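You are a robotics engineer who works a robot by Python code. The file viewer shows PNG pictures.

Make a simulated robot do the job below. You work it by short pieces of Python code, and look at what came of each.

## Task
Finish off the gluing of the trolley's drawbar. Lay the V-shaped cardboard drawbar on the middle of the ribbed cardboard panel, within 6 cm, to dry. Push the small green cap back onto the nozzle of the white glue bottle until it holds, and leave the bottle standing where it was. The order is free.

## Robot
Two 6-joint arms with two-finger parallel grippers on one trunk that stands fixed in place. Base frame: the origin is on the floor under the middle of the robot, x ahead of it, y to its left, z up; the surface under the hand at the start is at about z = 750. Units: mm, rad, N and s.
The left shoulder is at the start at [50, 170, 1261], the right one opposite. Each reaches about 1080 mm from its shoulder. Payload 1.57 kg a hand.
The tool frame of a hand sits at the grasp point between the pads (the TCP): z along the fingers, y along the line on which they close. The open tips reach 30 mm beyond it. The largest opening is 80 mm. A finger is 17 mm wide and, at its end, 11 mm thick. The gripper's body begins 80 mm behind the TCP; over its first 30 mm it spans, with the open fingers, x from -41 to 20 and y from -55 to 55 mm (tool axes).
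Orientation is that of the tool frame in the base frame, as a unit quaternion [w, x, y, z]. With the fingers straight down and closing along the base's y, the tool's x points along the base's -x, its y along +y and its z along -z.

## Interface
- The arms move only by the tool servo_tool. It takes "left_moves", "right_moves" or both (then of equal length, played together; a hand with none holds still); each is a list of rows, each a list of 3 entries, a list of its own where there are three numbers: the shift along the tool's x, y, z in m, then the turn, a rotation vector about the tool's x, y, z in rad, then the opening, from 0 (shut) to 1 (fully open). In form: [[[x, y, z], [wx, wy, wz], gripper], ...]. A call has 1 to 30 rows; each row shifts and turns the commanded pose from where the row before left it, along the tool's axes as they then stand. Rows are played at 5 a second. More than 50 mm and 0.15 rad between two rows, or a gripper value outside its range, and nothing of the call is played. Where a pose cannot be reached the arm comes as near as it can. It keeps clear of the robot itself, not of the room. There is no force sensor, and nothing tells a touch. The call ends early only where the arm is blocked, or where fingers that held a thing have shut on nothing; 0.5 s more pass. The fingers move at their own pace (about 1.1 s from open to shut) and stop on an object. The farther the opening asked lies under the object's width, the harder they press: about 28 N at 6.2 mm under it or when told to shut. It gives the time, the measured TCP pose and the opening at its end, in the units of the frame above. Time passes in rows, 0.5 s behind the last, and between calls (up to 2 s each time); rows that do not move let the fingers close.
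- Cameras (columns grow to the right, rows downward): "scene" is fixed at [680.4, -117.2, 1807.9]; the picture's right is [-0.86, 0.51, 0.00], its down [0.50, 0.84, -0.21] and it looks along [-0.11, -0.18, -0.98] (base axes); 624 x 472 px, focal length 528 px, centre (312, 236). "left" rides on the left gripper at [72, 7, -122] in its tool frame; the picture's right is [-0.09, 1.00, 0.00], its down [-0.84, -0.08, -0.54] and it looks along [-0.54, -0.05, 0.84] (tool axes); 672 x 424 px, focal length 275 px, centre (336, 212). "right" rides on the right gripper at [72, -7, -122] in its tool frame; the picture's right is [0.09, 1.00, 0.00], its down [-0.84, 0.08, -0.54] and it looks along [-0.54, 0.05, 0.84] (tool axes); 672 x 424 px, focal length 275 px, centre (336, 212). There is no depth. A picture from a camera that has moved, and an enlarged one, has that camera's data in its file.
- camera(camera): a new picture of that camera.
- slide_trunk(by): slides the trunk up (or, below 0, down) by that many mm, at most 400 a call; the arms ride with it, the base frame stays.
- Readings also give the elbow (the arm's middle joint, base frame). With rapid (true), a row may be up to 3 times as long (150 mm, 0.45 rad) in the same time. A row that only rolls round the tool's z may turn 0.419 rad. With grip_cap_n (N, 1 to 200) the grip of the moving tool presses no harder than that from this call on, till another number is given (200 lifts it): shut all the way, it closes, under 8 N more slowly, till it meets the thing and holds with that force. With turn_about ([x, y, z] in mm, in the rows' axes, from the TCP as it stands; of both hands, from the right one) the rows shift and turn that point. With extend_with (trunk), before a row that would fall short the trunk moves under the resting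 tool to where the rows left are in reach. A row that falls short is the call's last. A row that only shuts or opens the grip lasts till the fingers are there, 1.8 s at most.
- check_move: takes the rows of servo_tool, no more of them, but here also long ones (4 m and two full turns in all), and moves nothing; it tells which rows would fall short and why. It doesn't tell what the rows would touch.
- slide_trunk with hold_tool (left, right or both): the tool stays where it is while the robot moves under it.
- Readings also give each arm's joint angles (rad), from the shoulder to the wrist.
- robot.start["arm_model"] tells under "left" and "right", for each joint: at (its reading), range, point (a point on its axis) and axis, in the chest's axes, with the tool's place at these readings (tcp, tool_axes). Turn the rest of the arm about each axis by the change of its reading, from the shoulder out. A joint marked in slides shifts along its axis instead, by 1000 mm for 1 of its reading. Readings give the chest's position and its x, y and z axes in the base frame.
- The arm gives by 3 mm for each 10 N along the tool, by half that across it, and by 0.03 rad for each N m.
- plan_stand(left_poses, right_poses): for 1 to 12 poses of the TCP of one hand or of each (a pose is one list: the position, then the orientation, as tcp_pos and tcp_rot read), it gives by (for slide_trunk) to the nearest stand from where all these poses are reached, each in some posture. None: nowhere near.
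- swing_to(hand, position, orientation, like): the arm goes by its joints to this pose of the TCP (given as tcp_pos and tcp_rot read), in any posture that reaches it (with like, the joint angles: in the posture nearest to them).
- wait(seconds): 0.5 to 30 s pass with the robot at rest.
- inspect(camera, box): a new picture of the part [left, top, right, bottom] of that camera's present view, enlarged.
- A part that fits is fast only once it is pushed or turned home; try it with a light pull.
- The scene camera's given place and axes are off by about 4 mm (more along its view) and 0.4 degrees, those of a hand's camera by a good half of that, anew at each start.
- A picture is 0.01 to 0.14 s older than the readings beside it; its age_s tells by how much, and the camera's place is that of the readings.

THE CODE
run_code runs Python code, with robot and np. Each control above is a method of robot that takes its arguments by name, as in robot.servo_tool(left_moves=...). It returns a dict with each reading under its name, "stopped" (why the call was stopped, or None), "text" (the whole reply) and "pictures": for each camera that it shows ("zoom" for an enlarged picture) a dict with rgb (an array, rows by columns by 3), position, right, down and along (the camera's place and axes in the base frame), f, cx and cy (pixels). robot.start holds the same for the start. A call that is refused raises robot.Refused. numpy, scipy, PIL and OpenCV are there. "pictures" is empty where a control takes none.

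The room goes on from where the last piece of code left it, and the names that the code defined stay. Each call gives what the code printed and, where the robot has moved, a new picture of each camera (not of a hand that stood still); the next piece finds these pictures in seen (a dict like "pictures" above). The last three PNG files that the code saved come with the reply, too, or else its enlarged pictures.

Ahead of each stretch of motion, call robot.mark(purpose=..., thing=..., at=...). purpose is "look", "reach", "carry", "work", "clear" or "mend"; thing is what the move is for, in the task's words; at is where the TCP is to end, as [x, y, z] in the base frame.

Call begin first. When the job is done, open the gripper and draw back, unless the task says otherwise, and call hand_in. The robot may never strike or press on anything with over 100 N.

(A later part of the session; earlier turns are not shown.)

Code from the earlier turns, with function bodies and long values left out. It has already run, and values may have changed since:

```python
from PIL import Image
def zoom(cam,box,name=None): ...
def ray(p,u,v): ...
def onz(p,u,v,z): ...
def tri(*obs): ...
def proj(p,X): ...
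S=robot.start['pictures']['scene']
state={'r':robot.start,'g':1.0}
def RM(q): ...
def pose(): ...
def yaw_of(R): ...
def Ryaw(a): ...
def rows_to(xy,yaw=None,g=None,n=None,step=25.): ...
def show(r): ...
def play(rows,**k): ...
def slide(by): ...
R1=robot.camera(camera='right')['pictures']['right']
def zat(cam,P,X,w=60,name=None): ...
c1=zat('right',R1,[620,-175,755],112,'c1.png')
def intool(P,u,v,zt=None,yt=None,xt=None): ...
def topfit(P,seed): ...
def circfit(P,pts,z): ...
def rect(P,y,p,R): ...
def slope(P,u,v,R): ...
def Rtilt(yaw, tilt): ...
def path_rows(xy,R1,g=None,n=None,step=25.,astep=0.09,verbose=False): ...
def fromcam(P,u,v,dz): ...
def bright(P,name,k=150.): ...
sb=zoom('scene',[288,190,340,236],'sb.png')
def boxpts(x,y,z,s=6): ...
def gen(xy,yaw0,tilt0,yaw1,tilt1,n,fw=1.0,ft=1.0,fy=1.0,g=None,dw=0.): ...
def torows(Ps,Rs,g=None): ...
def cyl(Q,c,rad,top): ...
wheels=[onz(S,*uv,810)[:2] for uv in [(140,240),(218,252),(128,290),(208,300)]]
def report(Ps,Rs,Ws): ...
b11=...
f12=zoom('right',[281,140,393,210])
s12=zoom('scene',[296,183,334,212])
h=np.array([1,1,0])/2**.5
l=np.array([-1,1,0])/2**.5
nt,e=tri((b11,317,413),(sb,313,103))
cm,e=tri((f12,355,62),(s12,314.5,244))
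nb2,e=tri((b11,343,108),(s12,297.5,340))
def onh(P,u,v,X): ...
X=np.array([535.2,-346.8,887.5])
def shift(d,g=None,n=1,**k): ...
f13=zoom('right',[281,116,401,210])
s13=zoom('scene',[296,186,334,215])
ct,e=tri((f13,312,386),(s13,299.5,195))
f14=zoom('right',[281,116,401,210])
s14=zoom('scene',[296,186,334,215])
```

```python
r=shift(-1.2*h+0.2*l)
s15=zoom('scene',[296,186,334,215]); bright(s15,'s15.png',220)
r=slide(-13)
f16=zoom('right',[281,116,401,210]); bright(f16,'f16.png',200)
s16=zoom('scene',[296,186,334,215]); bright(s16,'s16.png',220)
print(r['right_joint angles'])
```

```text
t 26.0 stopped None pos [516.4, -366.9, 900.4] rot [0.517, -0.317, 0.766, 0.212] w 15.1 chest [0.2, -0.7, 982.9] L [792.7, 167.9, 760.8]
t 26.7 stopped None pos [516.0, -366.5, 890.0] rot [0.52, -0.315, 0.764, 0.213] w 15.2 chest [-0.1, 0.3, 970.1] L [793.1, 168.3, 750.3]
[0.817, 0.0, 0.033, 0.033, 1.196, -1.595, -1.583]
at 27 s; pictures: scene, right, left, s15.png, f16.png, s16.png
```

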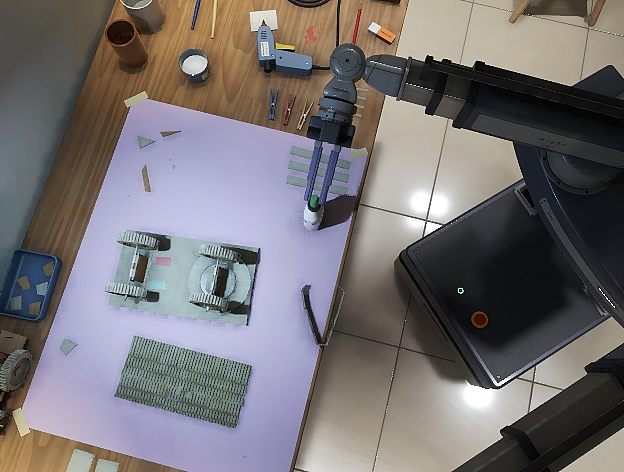

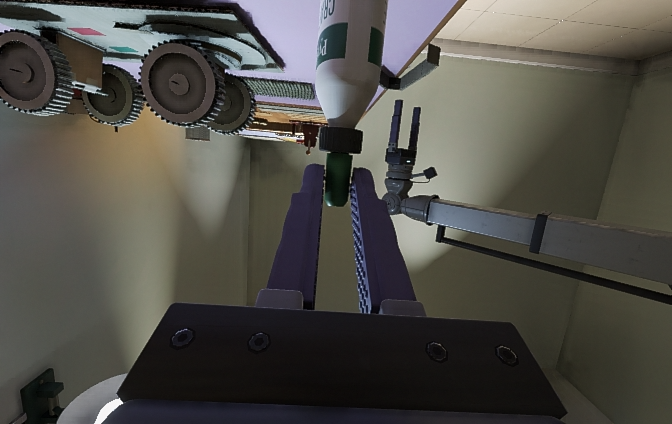

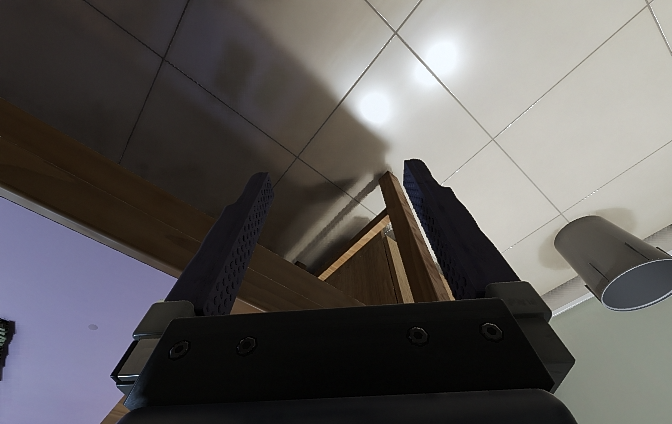

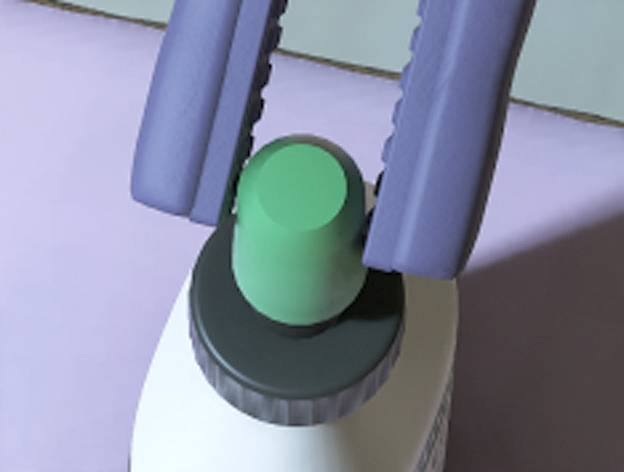

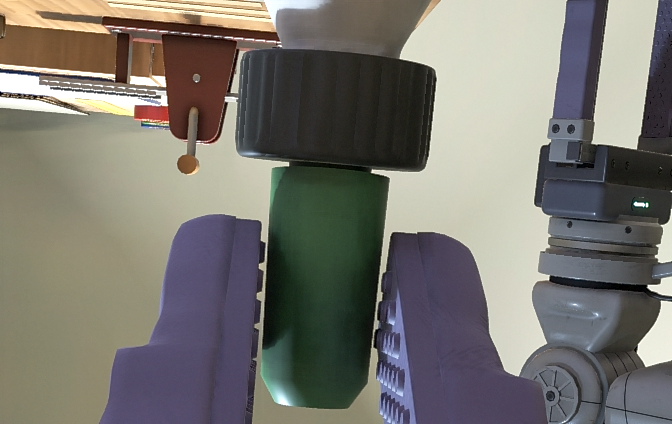

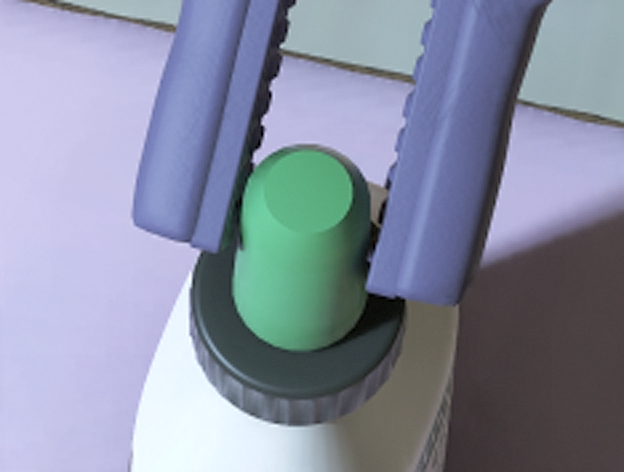

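```python
f17=zoom('right',[312,135,368,170]); bright(f17,'f17.png',140)
for n,a in (('collar',(f16,331,163.5)),('mouth',(f16,330.5,173))):
    q=onh(*a,X);print(n,((q-X)@l).round(2),q[2].round(1))
for a,b in (((f16,311,406),(s16,309,191)),((f16,330.5,173),(s16,300,283))):
    ct,e=tri(a,b);print((ct-nt)@h,(ct-nt)@l,ct)
print(f16['position'])
```

```text
collar 0.77 862.4
mouth 0.81 863.6
-2.192031021678273 0.4949747468305752 [ 538.  -344.2  895.7]
-0.42426406871194455 0.2828427124746029 [ 539.4 -343.1  863.7]
[ 421.4 -469.3  865.3]
at 27 s; pictures: f17.png
```

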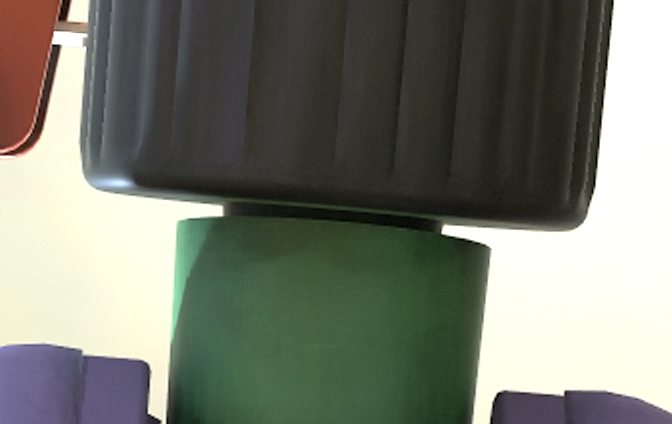

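```python
r=shift(1.1*h-0.2*l,grip_cap_n=20)
print(r['right_joint angles'])
f18=zoom('right',[312,135,368,170]); bright(f18,'f18.png',140)
if r['right_width']>13.5:
    r=slide(-3)
    print(r['right_joint angles'])
f19=zoom('right',[312,135,368,170]); bright(f19,'f19.png',140)
s19=zoom('scene',[296,186,334,215]); bright(s19,'s19.png',220)
```

```text
t 27.4 stopped None pos [516.7, -365.6, 889.9] rot [0.521, -0.316, 0.764, 0.212] w 15.2 chest [-0.2, 0.2, 970.4] L [793.1, 168.1, 750.7]
[0.813, 0.0, 0.033, 0.033, 1.196, -1.592, -1.583]
t 28.2 stopped None pos [515.9, -366.0, 888.5] rot [0.524, -0.315, 0.762, 0.214] w 15.2 chest [-0.9, -0.3, 967.8] L [793.5, 169.3, 747.7]
[0.815, 0.0, 0.033, 0.033, 1.203, -1.592, -1.583]
at 28 s; pictures: scene, f18.png, f19.png, s19.png
```

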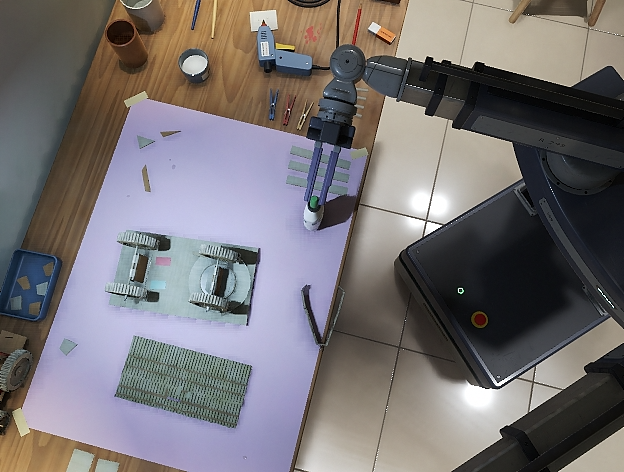

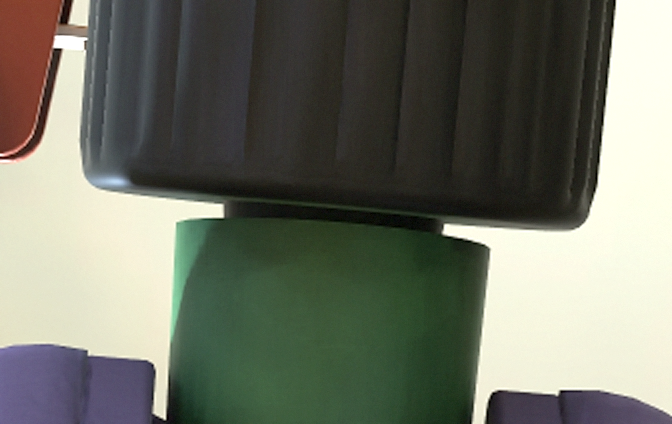

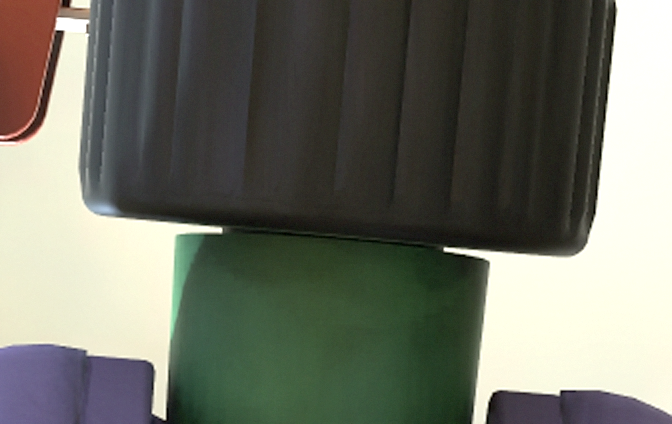

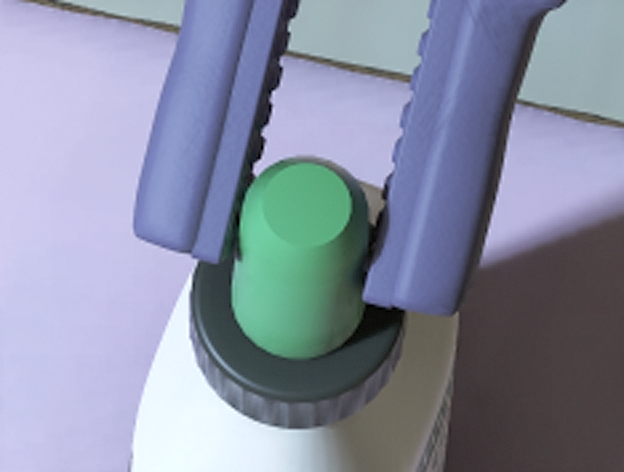

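```python
r=slide(8)
print(r['right_joint angles'])
f20=zoom('right',[312,135,368,170]); bright(f20,'f20.png',140)
s20=zoom('scene',[288,190,340,236]); bright(s20,'s20.png',220)
```

```text
t 28.9 stopped None pos [515.8, -365.1, 891.5] rot [0.517, -0.317, 0.766, 0.212] w 15.2 chest [0.3, -0.3, 974.7] L [793.0, 168.6, 755.2]
[0.812, 0.0, 0.033, 0.033, 1.185, -1.59, -1.583]
at 29 s; pictures: scene, right, left, f20.png, s20.png
```

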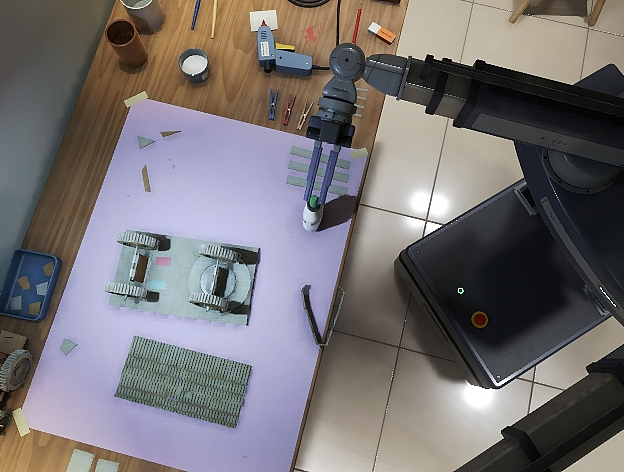

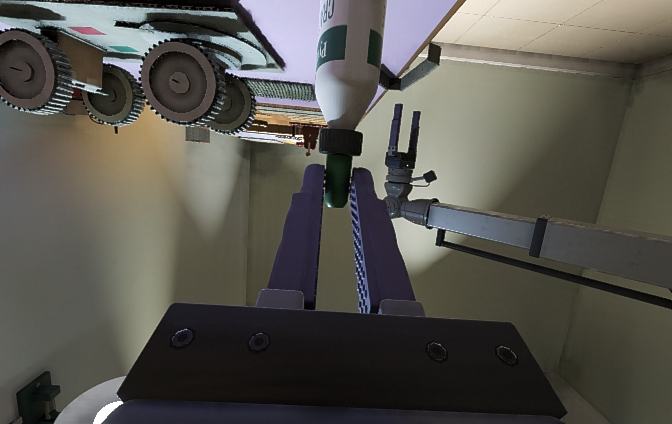

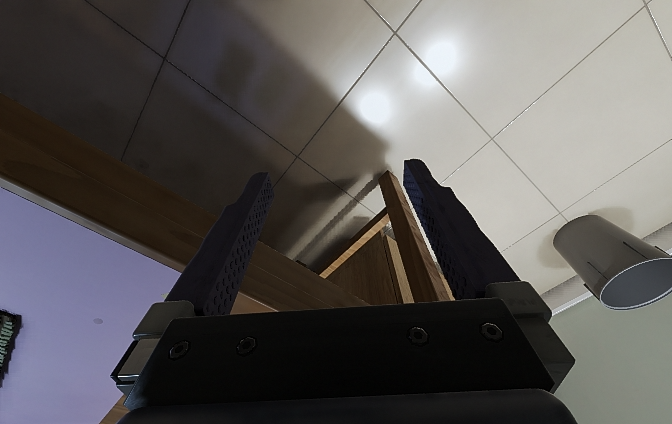

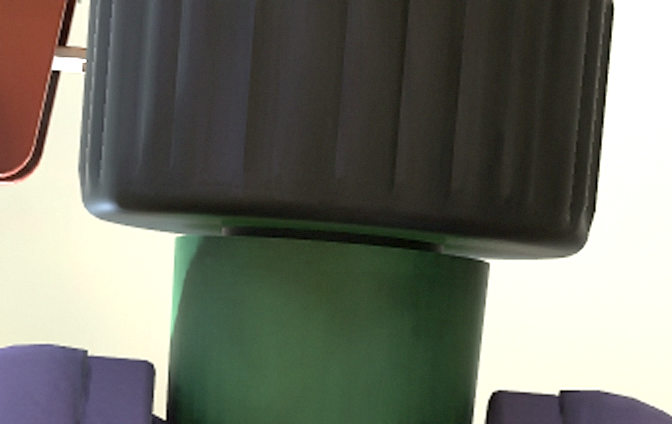

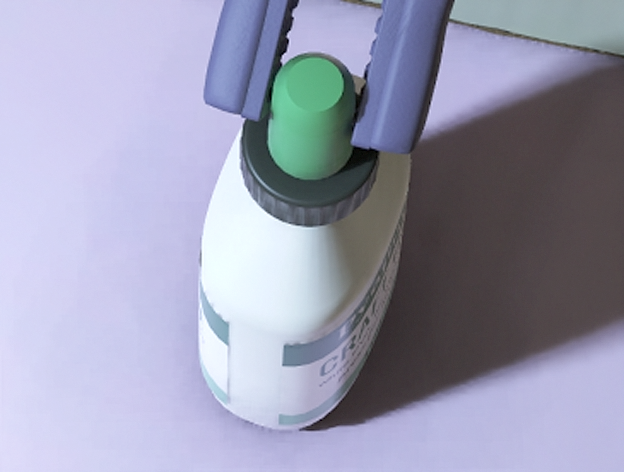

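```python
r=slide(-4)
print(r['right_joint angles'])
s21=zoom('scene',[288,190,340,236]); bright(s21,'s21.png',220)
if r['right_joint angles'][4]>=1.186:
    robot.mark(purpose='clear',thing='small green cap',at=[516,-366,990])
    r=play([[[0,0,0],[0,0,0],0.4]]*2)
    f22=zoom('right',[312,135,368,170]); bright(f22,'f22.png',140)
    if r['right_width']>25:
        r=slide(100)
    f23=zoom('right',[290,0,402,70]); bright(f23,'f23.png',200)
```

```text
t 29.6 stopped None pos [516.7, -364.5, 890.0] rot [0.519, -0.316, 0.766, 0.211] w 15.2 chest [0.5, -0.9, 970.7] L [792.9, 169.3, 750.6]
[0.81, 0.0, 0.033, 0.033, 1.189, -1.588, -1.583]
t 30.8 stopped None pos [517.0, -364.9, 890.0] rot [0.519, -0.316, 0.766, 0.212] w 32.3 chest [0.6, -1.0, 970.7] L [793.0, 169.4, 750.5]
t 32.6 stopped None pos [517.0, -366.7, 988.7] rot [0.518, -0.316, 0.766, 0.211] w 32.3 chest [1.1, -0.1, 1070.7] L [793.6, 168.7, 850.5]
at 33 s; pictures: scene, right, left, s21.png, f22.png, f23.png
```

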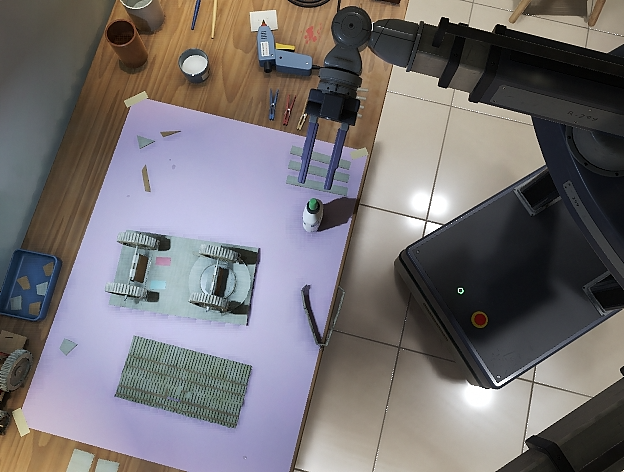

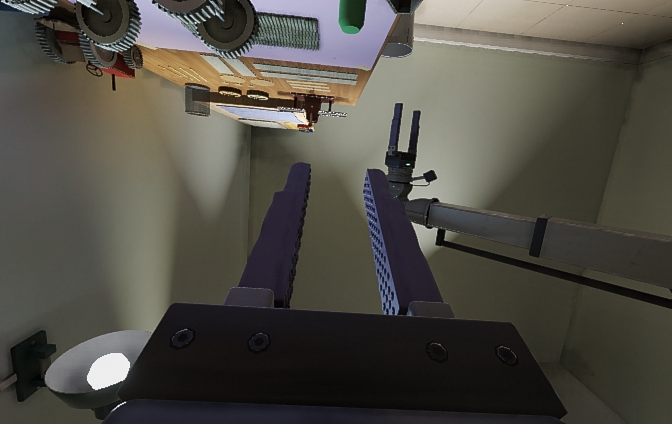

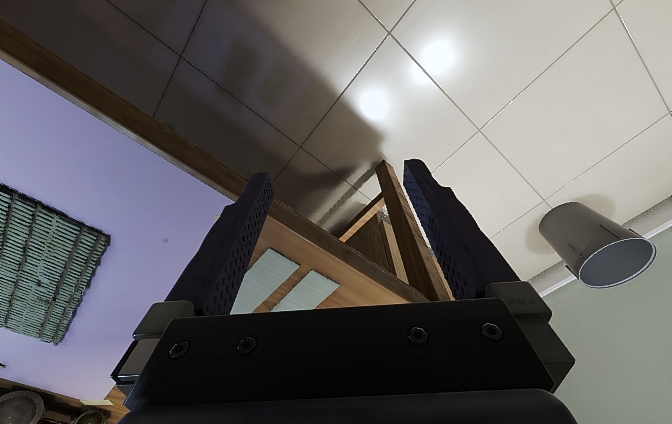

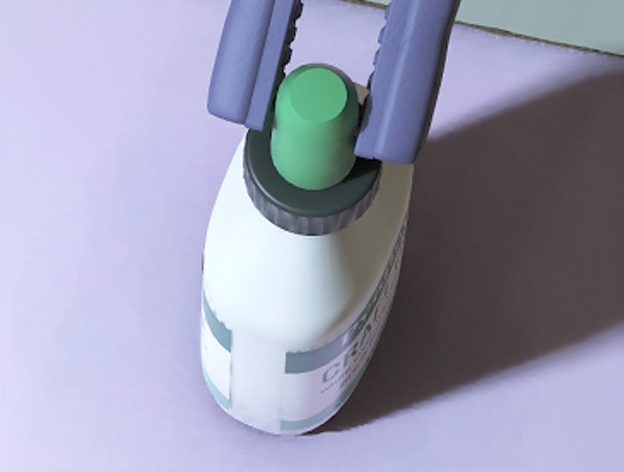

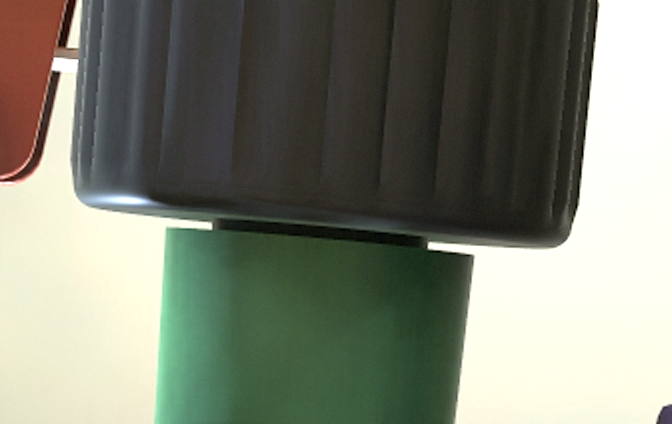

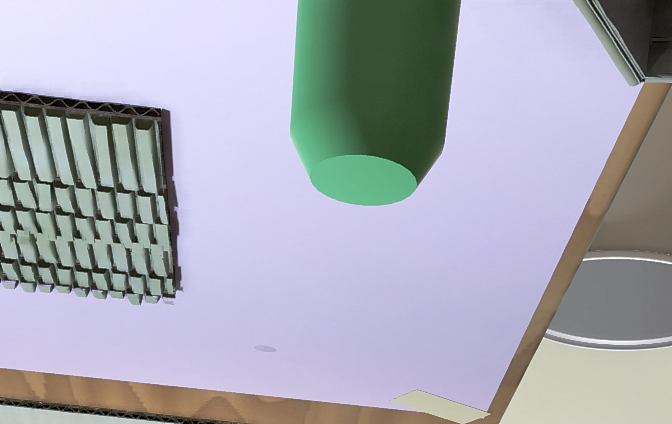

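```python
kL=onz(c1,226,324,764);aL=onz(c1,471,410,764);d=(aL-kL)/np.linalg.norm(aL-kL)
gp=kL+24*d; yawD=np.degrees(np.arctan2(d[1],d[0]));print(kL,aL,gp,yawD)
Ps,Rs,Ws=gen(gp[:2],45,68,yawD,0,18)
hand=np.vstack([boxpts((-9,9),(-35,35),(-80,30)),boxpts((-45,25),(-60,60),(-170,-80),10),boxpts((20,100),(-35,35),(-160,-100),10)])
report(Ps,Rs,Ws)
rows=torows(Ps,Rs,g=0.32)
clear=min(min(cyl(hand@Ri.T+P,[537,-344],30,845),cyl(hand@Ri.T+P,[537,-344],13,896)) for P,Ri in zip(Ps,Rs));print(clear)
c=robot.check_move(right_moves=rows)['text'];print(c)
if clear>20 and 'every row' in c:
    robot.mark(purpose='reach',thing='V-shaped cardboard drawbar',at=[float(gp[0]),float(gp[1]),783])
    r=play(rows)
    R24=robot.camera(camera='right')['pictures']['right']
    d24=zoom('right',[250,40,490,230]); bright(d24,'d24.png',220)
```

```text
[ 644.934 -195.922  764.   ] [ 659.848 -125.93   764.   ] [ 649.936 -172.449  764.   ] 77.97129124802535
[ 516. -366.  989.] rad 468.0 minz 933.0 bottle 79 wheel 189
[ 517. -363.  986.] rad 468.0 minz 933.0 bottle 77 wheel 187
[ 520. -354.  980.] rad 466.0 minz 930.0 bottle 70 wheel 180
[ 525. -341.  971.] rad 465.0 minz 927.0 bottle 60 wheel 171
[ 531. -324.  959.] rad 464.0 minz 924.0 bottle 51 wheel 161
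[ 537. -305.  945.] rad 465.0 minz 920.0 bottle 47 wheel 152
[ 544. -286.  931.] rad 468.0 minz 905.0 bottle 48 wheel 145
[ 552. -267.  916.] rad 473.0 minz 888.0 bottle 52 wheel 142
[ 561. -249.  902.] rad 481.0 minz 873.0 bottle 40 wheel 141
[ 570. -233.  889.] rad 492.0 minz 859.0 bottle 28 wheel 142
[ 579. -219.  877.] rad 505.0 minz 847.0 bottle 28 wheel 143
[ 590. -207.  868.] rad 520.0 minz 837.0 bottle 32 wheel 137
[ 601. -198.  861.] rad 535.0 minz 830.0 bottle 43 wheel 135
[ 613. -190.  856.] rad 551.0 minz 825.0 bottle 57 wheel 134
[ 624. -184.  853.] rad 567.0 minz 822.0 bottle 71 wheel 130
[ 634. -179.  852.] rad 580.0 minz 821.0 bottle 85 wheel 124
[ 642. -175.  851.] rad 591.0 minz 821.0 bottle 97 wheel 120
[ 648. -173.  851.] rad 597.0 minz 821.0 bottle 104 wheel 117
[ 650. -172.  851.] rad 600.0 minz 821.0 bottle 107 wheel 116
21.876578386144956
every row is in reach
t 37.1 stopped None pos [651.4, -171.4, 851.2] rot [0.001, -0.628, 0.778, 0.0] w 26.0 chest [1.4, 0.3, 1071.9] L [793.0, 169.5, 850.6]
at 37 s; pictures: scene, right, d24.png
```

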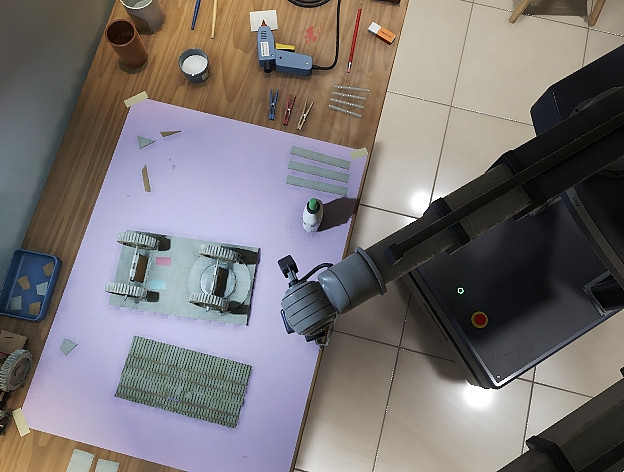

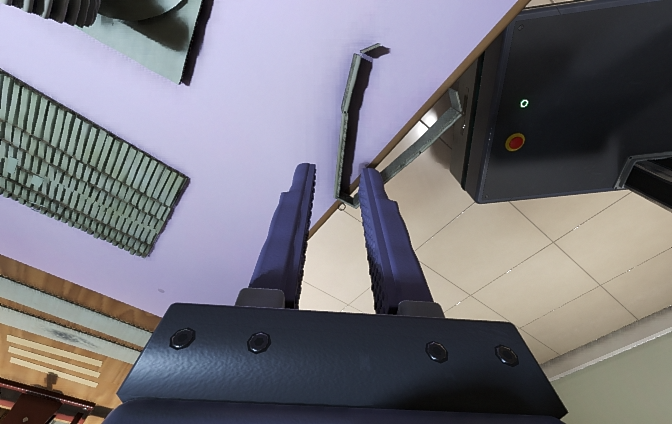

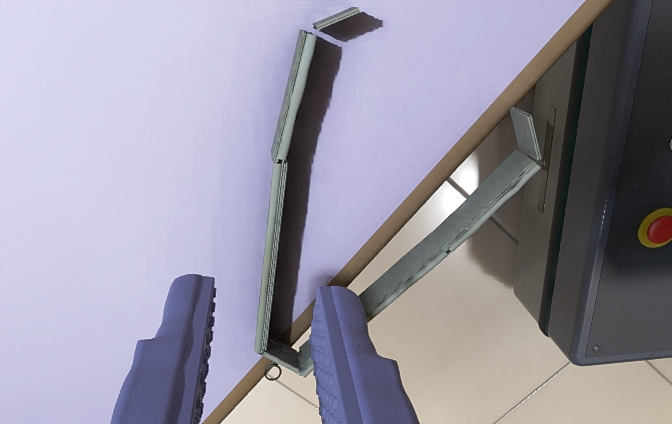

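```python
print('kinkL',tri((d24,280,162),(c1,226,324)),'kinkR',tri((d24,448,252),(c1,506,89)))
p,R=pose()
ft=(fromcam(d24,214,277.5,151.5)+fromcam(d24,318.5,287,151.5))/2-8.1*R[:,0]
print('tip centre',ft)
for n,uv in dict(k_out=(274,164),k_in=(286,164),a_out=(256,350),a_in=(267,348),kinkR=(448,252),apexR=(305,374),cL=(310,33),cR=(540,166)).items():
    q=onz(d24,*uv,764);print(n,q.round(1),(R.T@(q-ft)).round(1))
print('panel',tri((R24,187,178),(R1,511,213)),tri((R24,148,257),(R1,534,252)))
print(onz(R24,187,178,755),onz(R24,148,257,755))
d25=zoom('right',[290,100,402,170]); bright(d25,'d25.png',220)
p25=zoom('right',[0,60,260,270]); bright(p25,'p25.png',220)
```

```text
kinkL (array([ 642.9, -198. ,  767.7]), [1.3, 1.3]) kinkR (array([ 588.2, -161.8,  768.9]), [0.8, 0.8])
tip centre [ 650.103 -171.332  819.306]
k_out [ 643.8 -196.2  764. ] [25.7  1.  55.3]
k_in [ 639.9 -195.7  764. ] [26.1  4.9 55.3]
a_out [ 658.3 -127.7  764. ] [-44.2   1.3  55.4]
a_in [ 653.9 -128.1  764. ] [-43.    5.4  55.4]
kinkR [ 586.3 -159.1  764. ] [ 1.6 65.  55.2]
apexR [ 640.3 -114.6  764. ] [-53.3  21.6  55.4]
cL [ 629.3 -231.8  764. ] [63.6  7.6 55.2]
cR [ 557.9 -185.2  764. ] [33.1 87.3 55.1]
panel (array([ 788.8, -153.7,  750.6]), [2.0, 2.0]) (array([883.4, -56.8, 736.5]), [1.9, 1.9])
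[ 783.48  -156.334  755.   ] [862.158 -73.541 755.   ]
at 37 s; pictures: d25.png, p25.png
```

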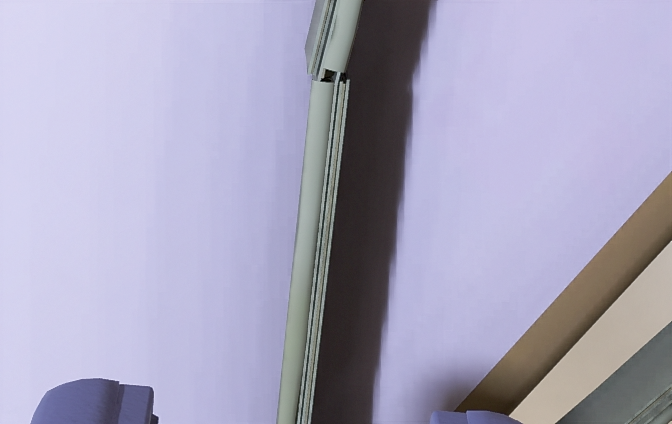

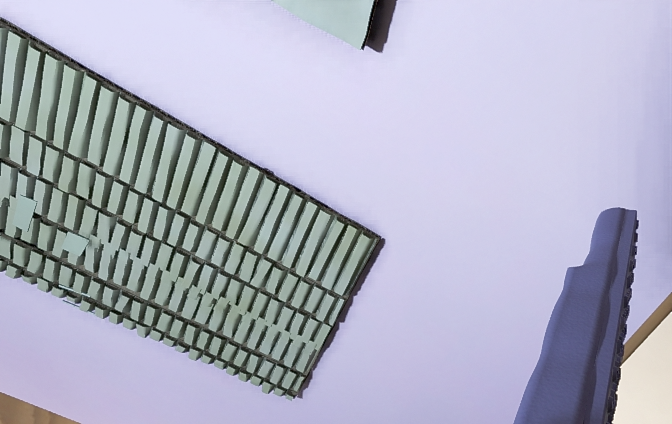

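```python
r=shift(2.6*pose()[1][:,1]*[1,1,0],grip_cap_n=8)
r=slide(-66)
d26=zoom('right',[270,110,410,260]); bright(d26,'d26.png',200)
```

```text
t 37.7 stopped None pos [649.2, -172.5, 850.3] rot [0.002, -0.628, 0.778, 0.0] w 26.0 chest [1.4, 0.3, 1071.9] L [793.0, 169.5, 850.6]
t 39.1 stopped None pos [648.5, -172.5, 785.2] rot [0.002, -0.628, 0.778, 0.0] w 26.0 chest [0.5, 0.1, 1005.0] L [792.3, 169.4, 784.9]
at 39 s; pictures: scene, right, left, d26.png
```

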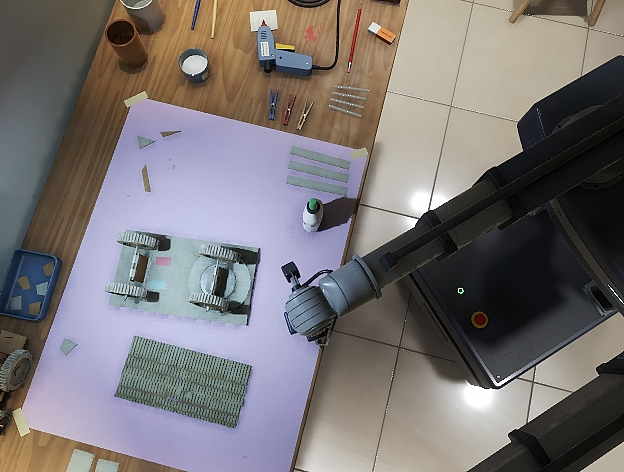

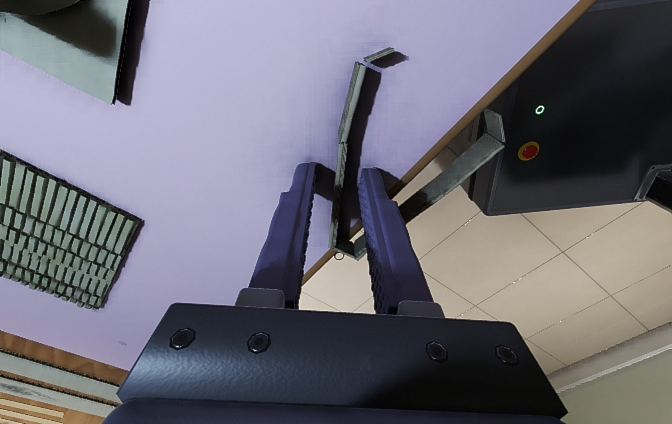

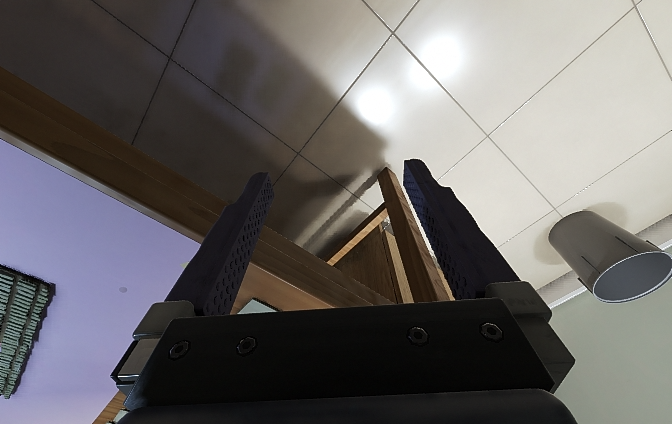

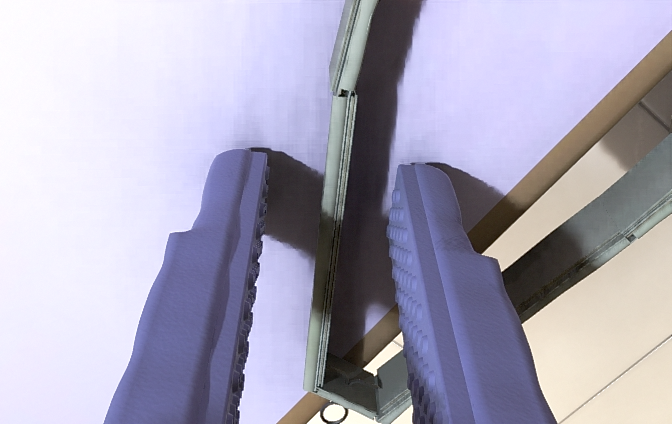

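```python
print(tri((d24,280,162),(d26,344,94)),tri((d24,448,252),(d26,630,238)),tri((d24,261,351),(d26,315,391)))
ft=(fromcam(d26,267,153,151.5)+fromcam(d26,399,165,151.5))/2;print(ft)
r=play([[[0,0,0],[0,0,0],0.0]]*3,grip_cap_n=8)
d27=zoom('right',[270,110,410,260]); bright(d27,'d27.png',200)
```

```text
(array([ 641.4, -195.7,  760.3]), [0.4, 0.4]) (array([ 586. , -159.2,  763.8]), [0.3, 0.3]) (array([ 655.8, -127.6,  765.1]), [0.5, 0.5])
[ 644.855 -179.443  752.884]
t 41.5 stopped None pos [648.8, -172.0, 785.2] rot [-0.003, -0.627, 0.779, 0.0] w 3.0 chest [0.5, 0.1, 1005.0] L [792.4, 169.3, 784.9]
at 42 s; pictures: scene, right, d27.png
```

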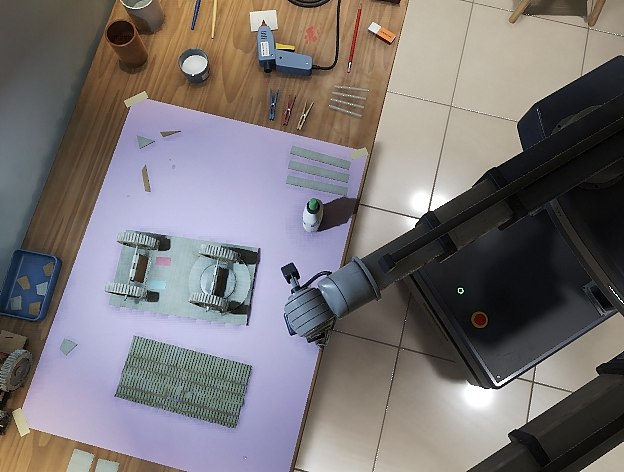

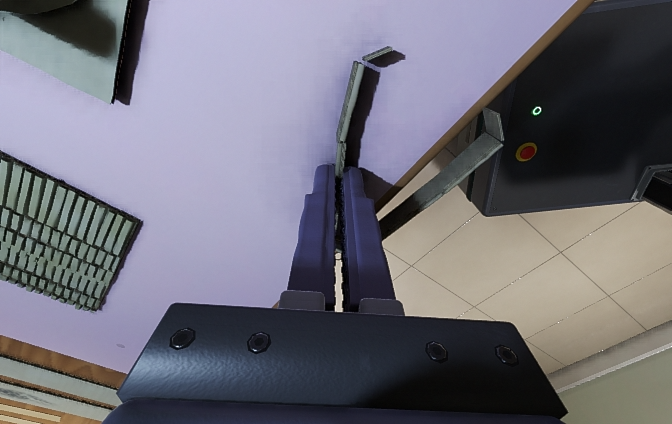

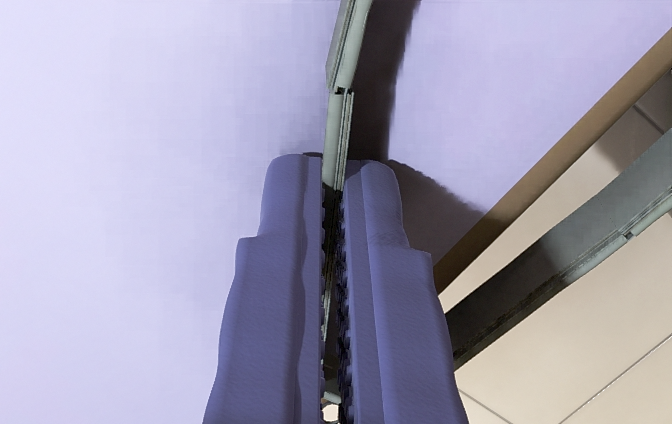

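```python
robot.mark(purpose='carry',thing='V-shaped cardboard drawbar',at=[903,-224,792])
r=slide(42)
d28=zoom('right',[270,110,410,260]); bright(d28,'d28.png',200)
```

```text
t 42.6 stopped None pos [649.3, -172.2, 826.1] rot [-0.003, -0.627, 0.779, 0.0] w 3.0 chest [1.3, -0.7, 1048.4] L [793.4, 169.7, 826.7]
at 43 s; pictures: scene, right, left, d28.png
```

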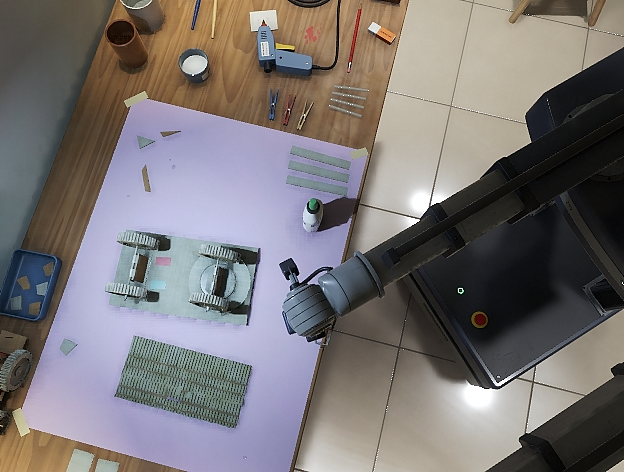

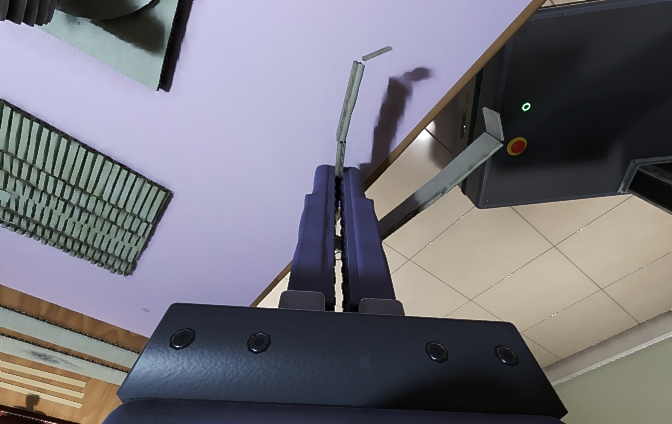

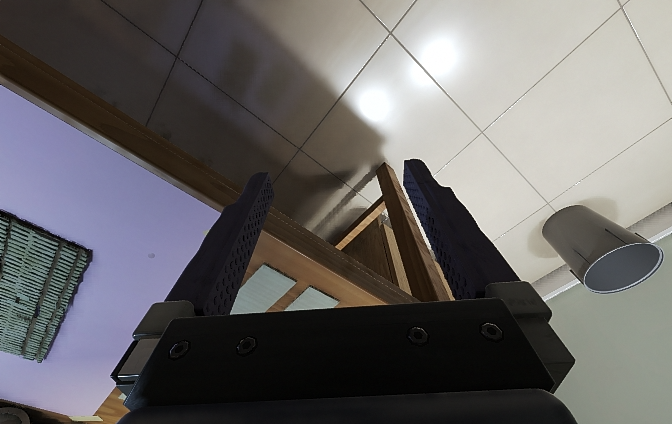

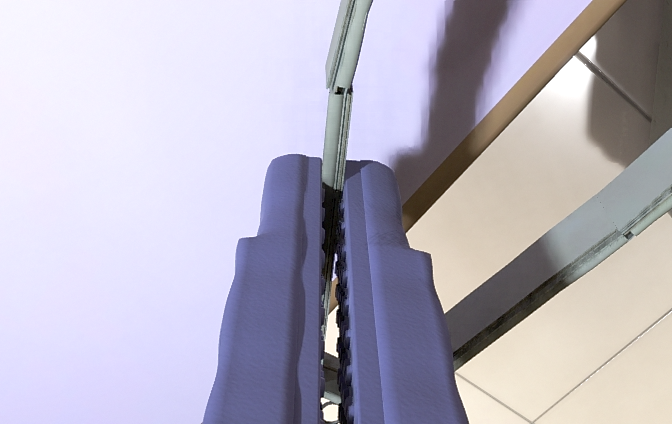

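```python
y0=np.degrees(yaw_of(pose()[1]))
Ps,Rs,Ws=gen([902.6,-224.1],y0,0,-24,0,19)
bar=np.vstack([np.linspace(a,b,12) for a,b in [((70,5,33),(-60,0,33)),((-60,19,33),(45,86,33))]])
print('wheel clearance',min(cyl(np.vstack([hand,bar])@Ri.T+P,w,45,840) for P,Ri in zip(Ps,Rs) for w in wheels))
rows=torows(Ps,Rs)
c=robot.check_move(right_moves=rows)['text'];print(c)
if 'every row' in c:
    r=play(rows)
    R29=robot.camera(camera='right')['pictures']['right']
    s29=zoom('scene',[100,320,270,440],'s29.png')
    l29=zoom('left',[0,200,170,380],'l29.png')
```

```text
wheel clearance 11.993747989174693
every row is in reach
t 47.2 stopped None pos [902.4, -224.7, 826.0] rot [-0.001, 0.203, 0.979, -0.003] w 3.0 chest [1.6, -0.8, 1048.4] L [793.6, 169.6, 826.5]
at 47 s; pictures: scene, right, s29.png, l29.png
```

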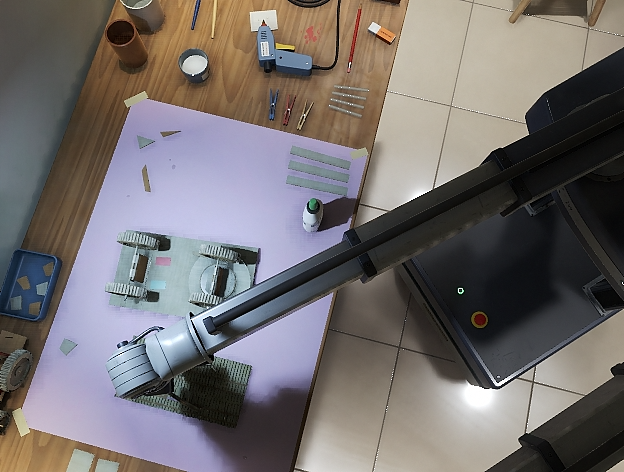

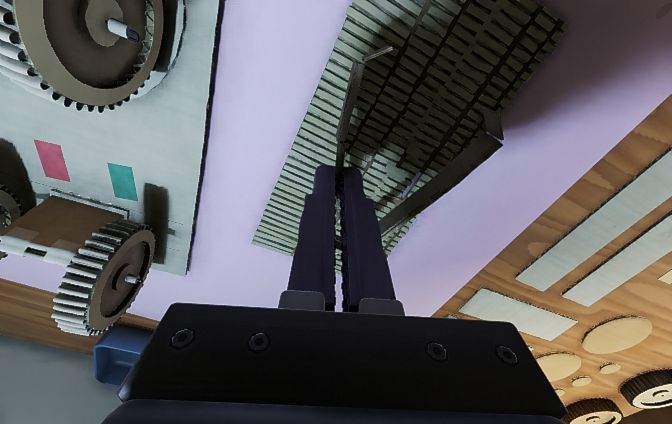

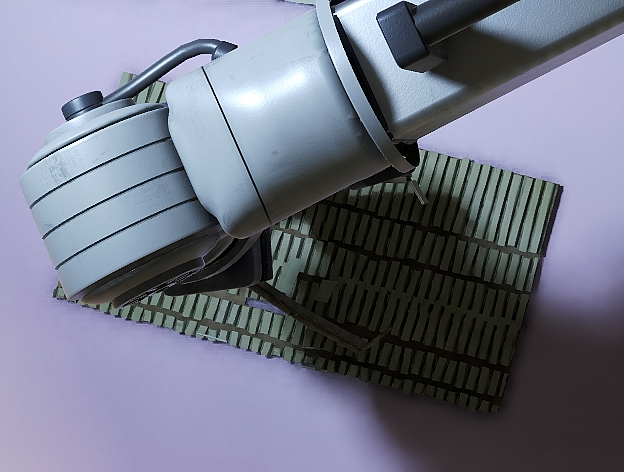

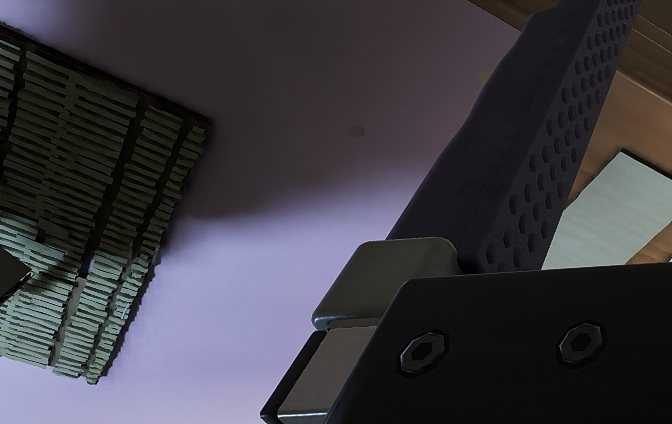

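```python
A=onz(R29,251,243,754.5);B=onz(R29,565,24,754.5);cen=(A+B)/2
p,R=pose();dc=p+R@np.array([2,27.7,30]);print(A,B,cen,dc)
if np.linalg.norm((cen-dc)[:2])<12:
    r=slide(-36)
    d30=zoom('right',[290,20,550,270]); bright(d30,'d30.png',130)
    l30=zoom('left',[0,240,130,400]); bright(l30,'l30.png',130)
```

```text
[ 957.974 -324.415  754.5  ] [868.653 -75.648 754.5  ] [ 913.313 -200.032  754.5  ] [ 911.483 -198.653  795.828]
t 48.3 stopped None pos [900.8, -224.2, 790.0] rot [-0.001, 0.203, 0.979, -0.002] w 3.0 chest [0.3, -0.3, 1011.4] L [793.7, 168.7, 791.5]
at 48 s; pictures: scene, right, left, d30.png, l30.png
```

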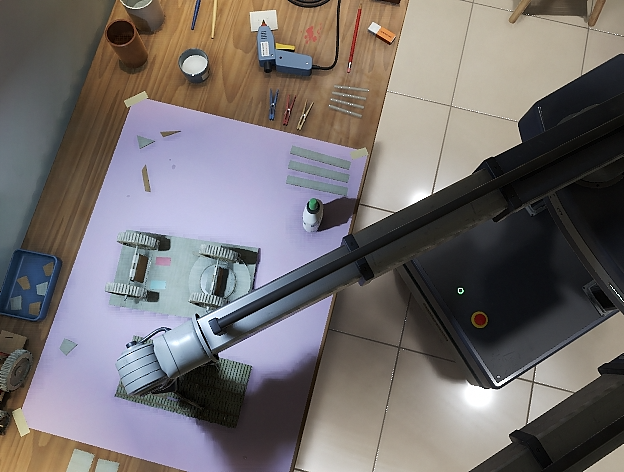

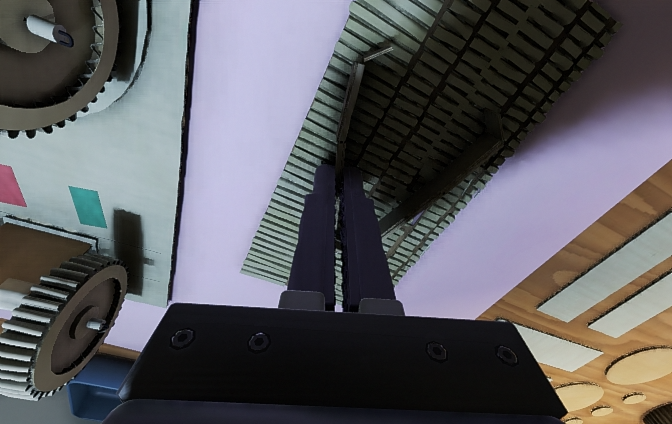

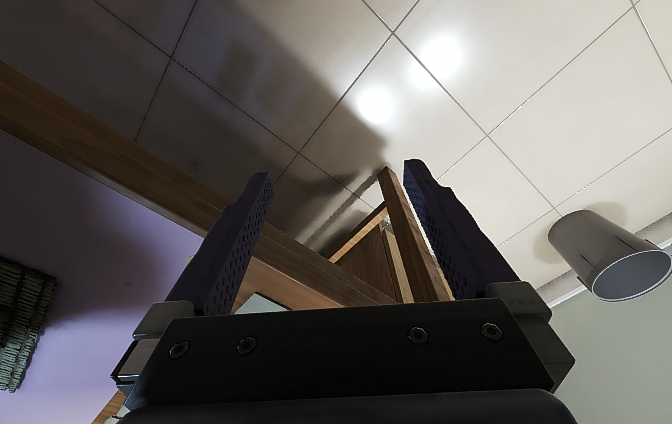

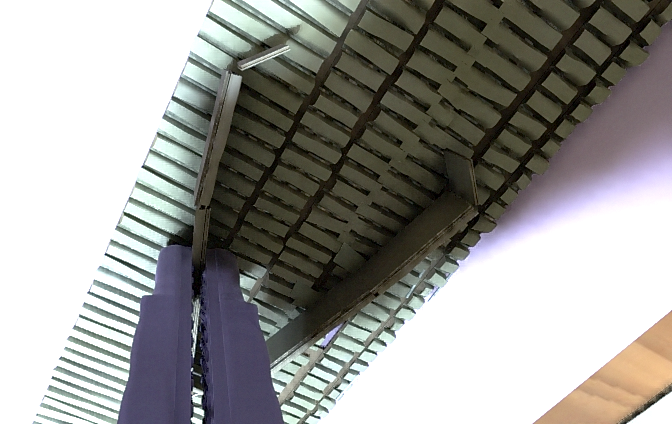

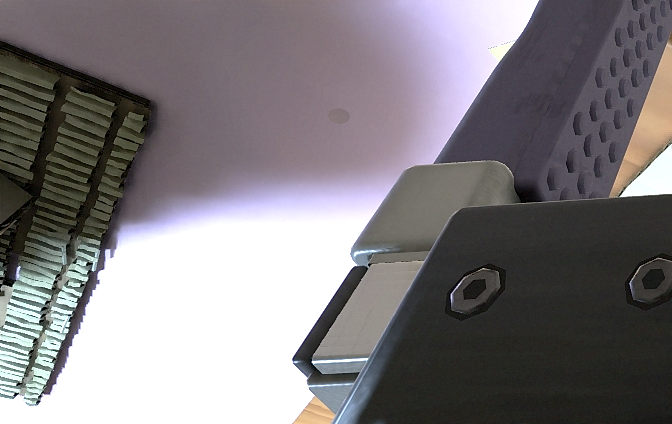

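```python
robot.mark(purpose='clear',thing='V-shaped cardboard drawbar',at=[902,-224,960])
r=play([[[0,0,0],[0,0,0],0.33]]*3)
if r['right_width']>18:
    r=slide(170)
    R31=robot.camera(camera='right')['pictures']['right']
    d31=zat('right',R31,[912,-199,756],330); bright(d31,'d31.png',200)
    l31=zoom('left',[0,100,260,310]); bright(l31,'l31.png',170)
    s31=zoom('scene',[288,190,340,236],'s31.png')
```

```text
t 49.7 stopped None pos [900.7, -223.7, 790.1] rot [-0.001, 0.203, 0.979, -0.003] w 25.9 chest [0.3, -0.3, 1011.4] L [793.6, 169.0, 791.5]
t 52.2 stopped None pos [901.7, -224.3, 960.4] rot [-0.001, 0.203, 0.979, -0.003] w 25.9 chest [1.5, -0.1, 1181.3] L [792.4, 168.7, 961.3]
at 52 s; pictures: scene, right, left, d31.png, l31.png, s31.png
```

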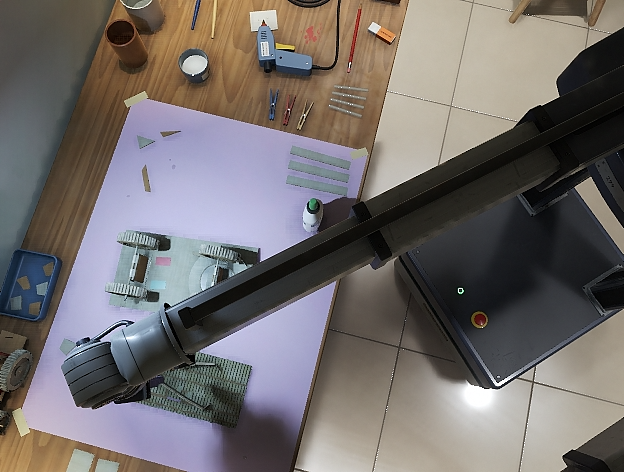

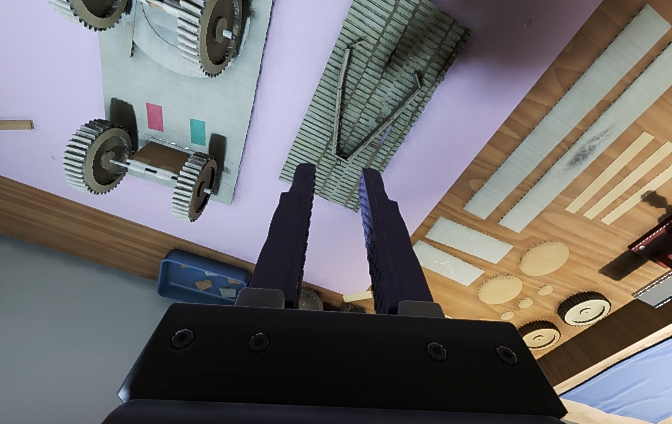

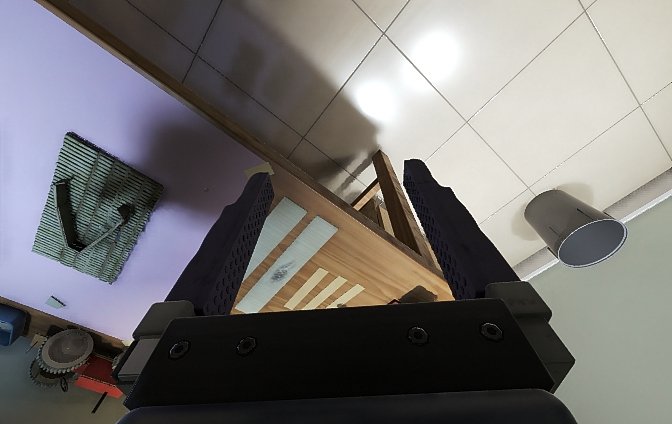

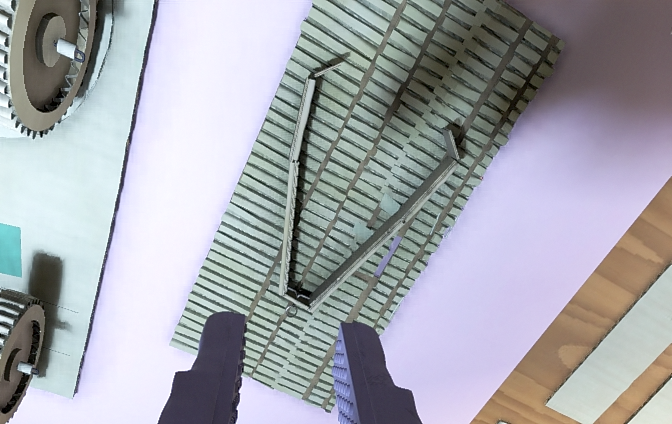

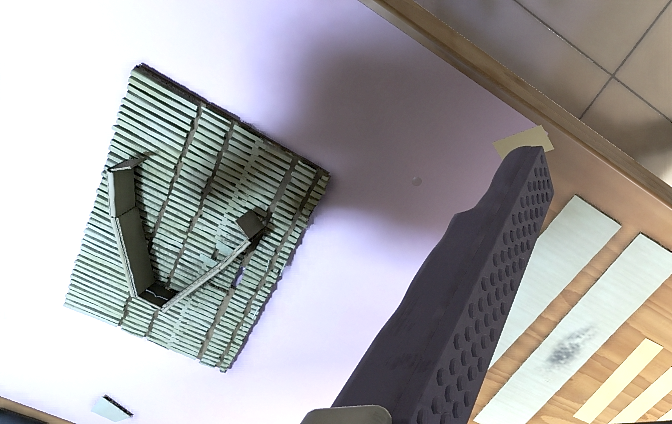

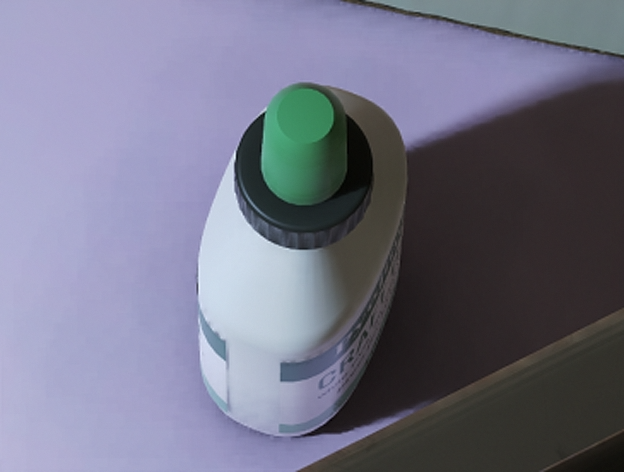

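```python
pc=(onz(d31,169,344,754.5)+onz(d31,562,40,754.5))/2
dc=np.mean([onz(d31,*uv,769.5) for uv in [(310,79),(457,160),(284,296),(311,311)]],0)
print('drawbar off centre',np.linalg.norm((pc-dc)[:2]))
print('bottle moved',np.linalg.norm(onz(sb,313,146,860)-onz(s31,303,166,860)))
S2=robot.camera(camera='scene')['pictures']['scene']
Image.fromarray(np.hstack([S['rgb'],S2['rgb']])).save('cmp.png')
```

```text
drawbar off centre 1.0395475556938
bottle moved 4.172723151560962
at 52 s; pictures: cmp.png
```

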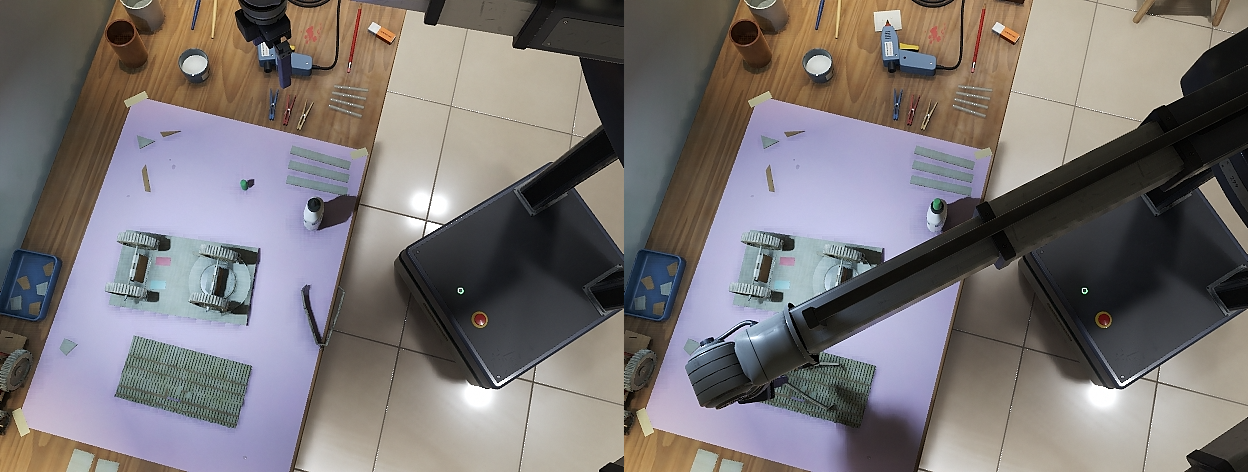

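Request:
hand_in()

```text
Handed in.
```

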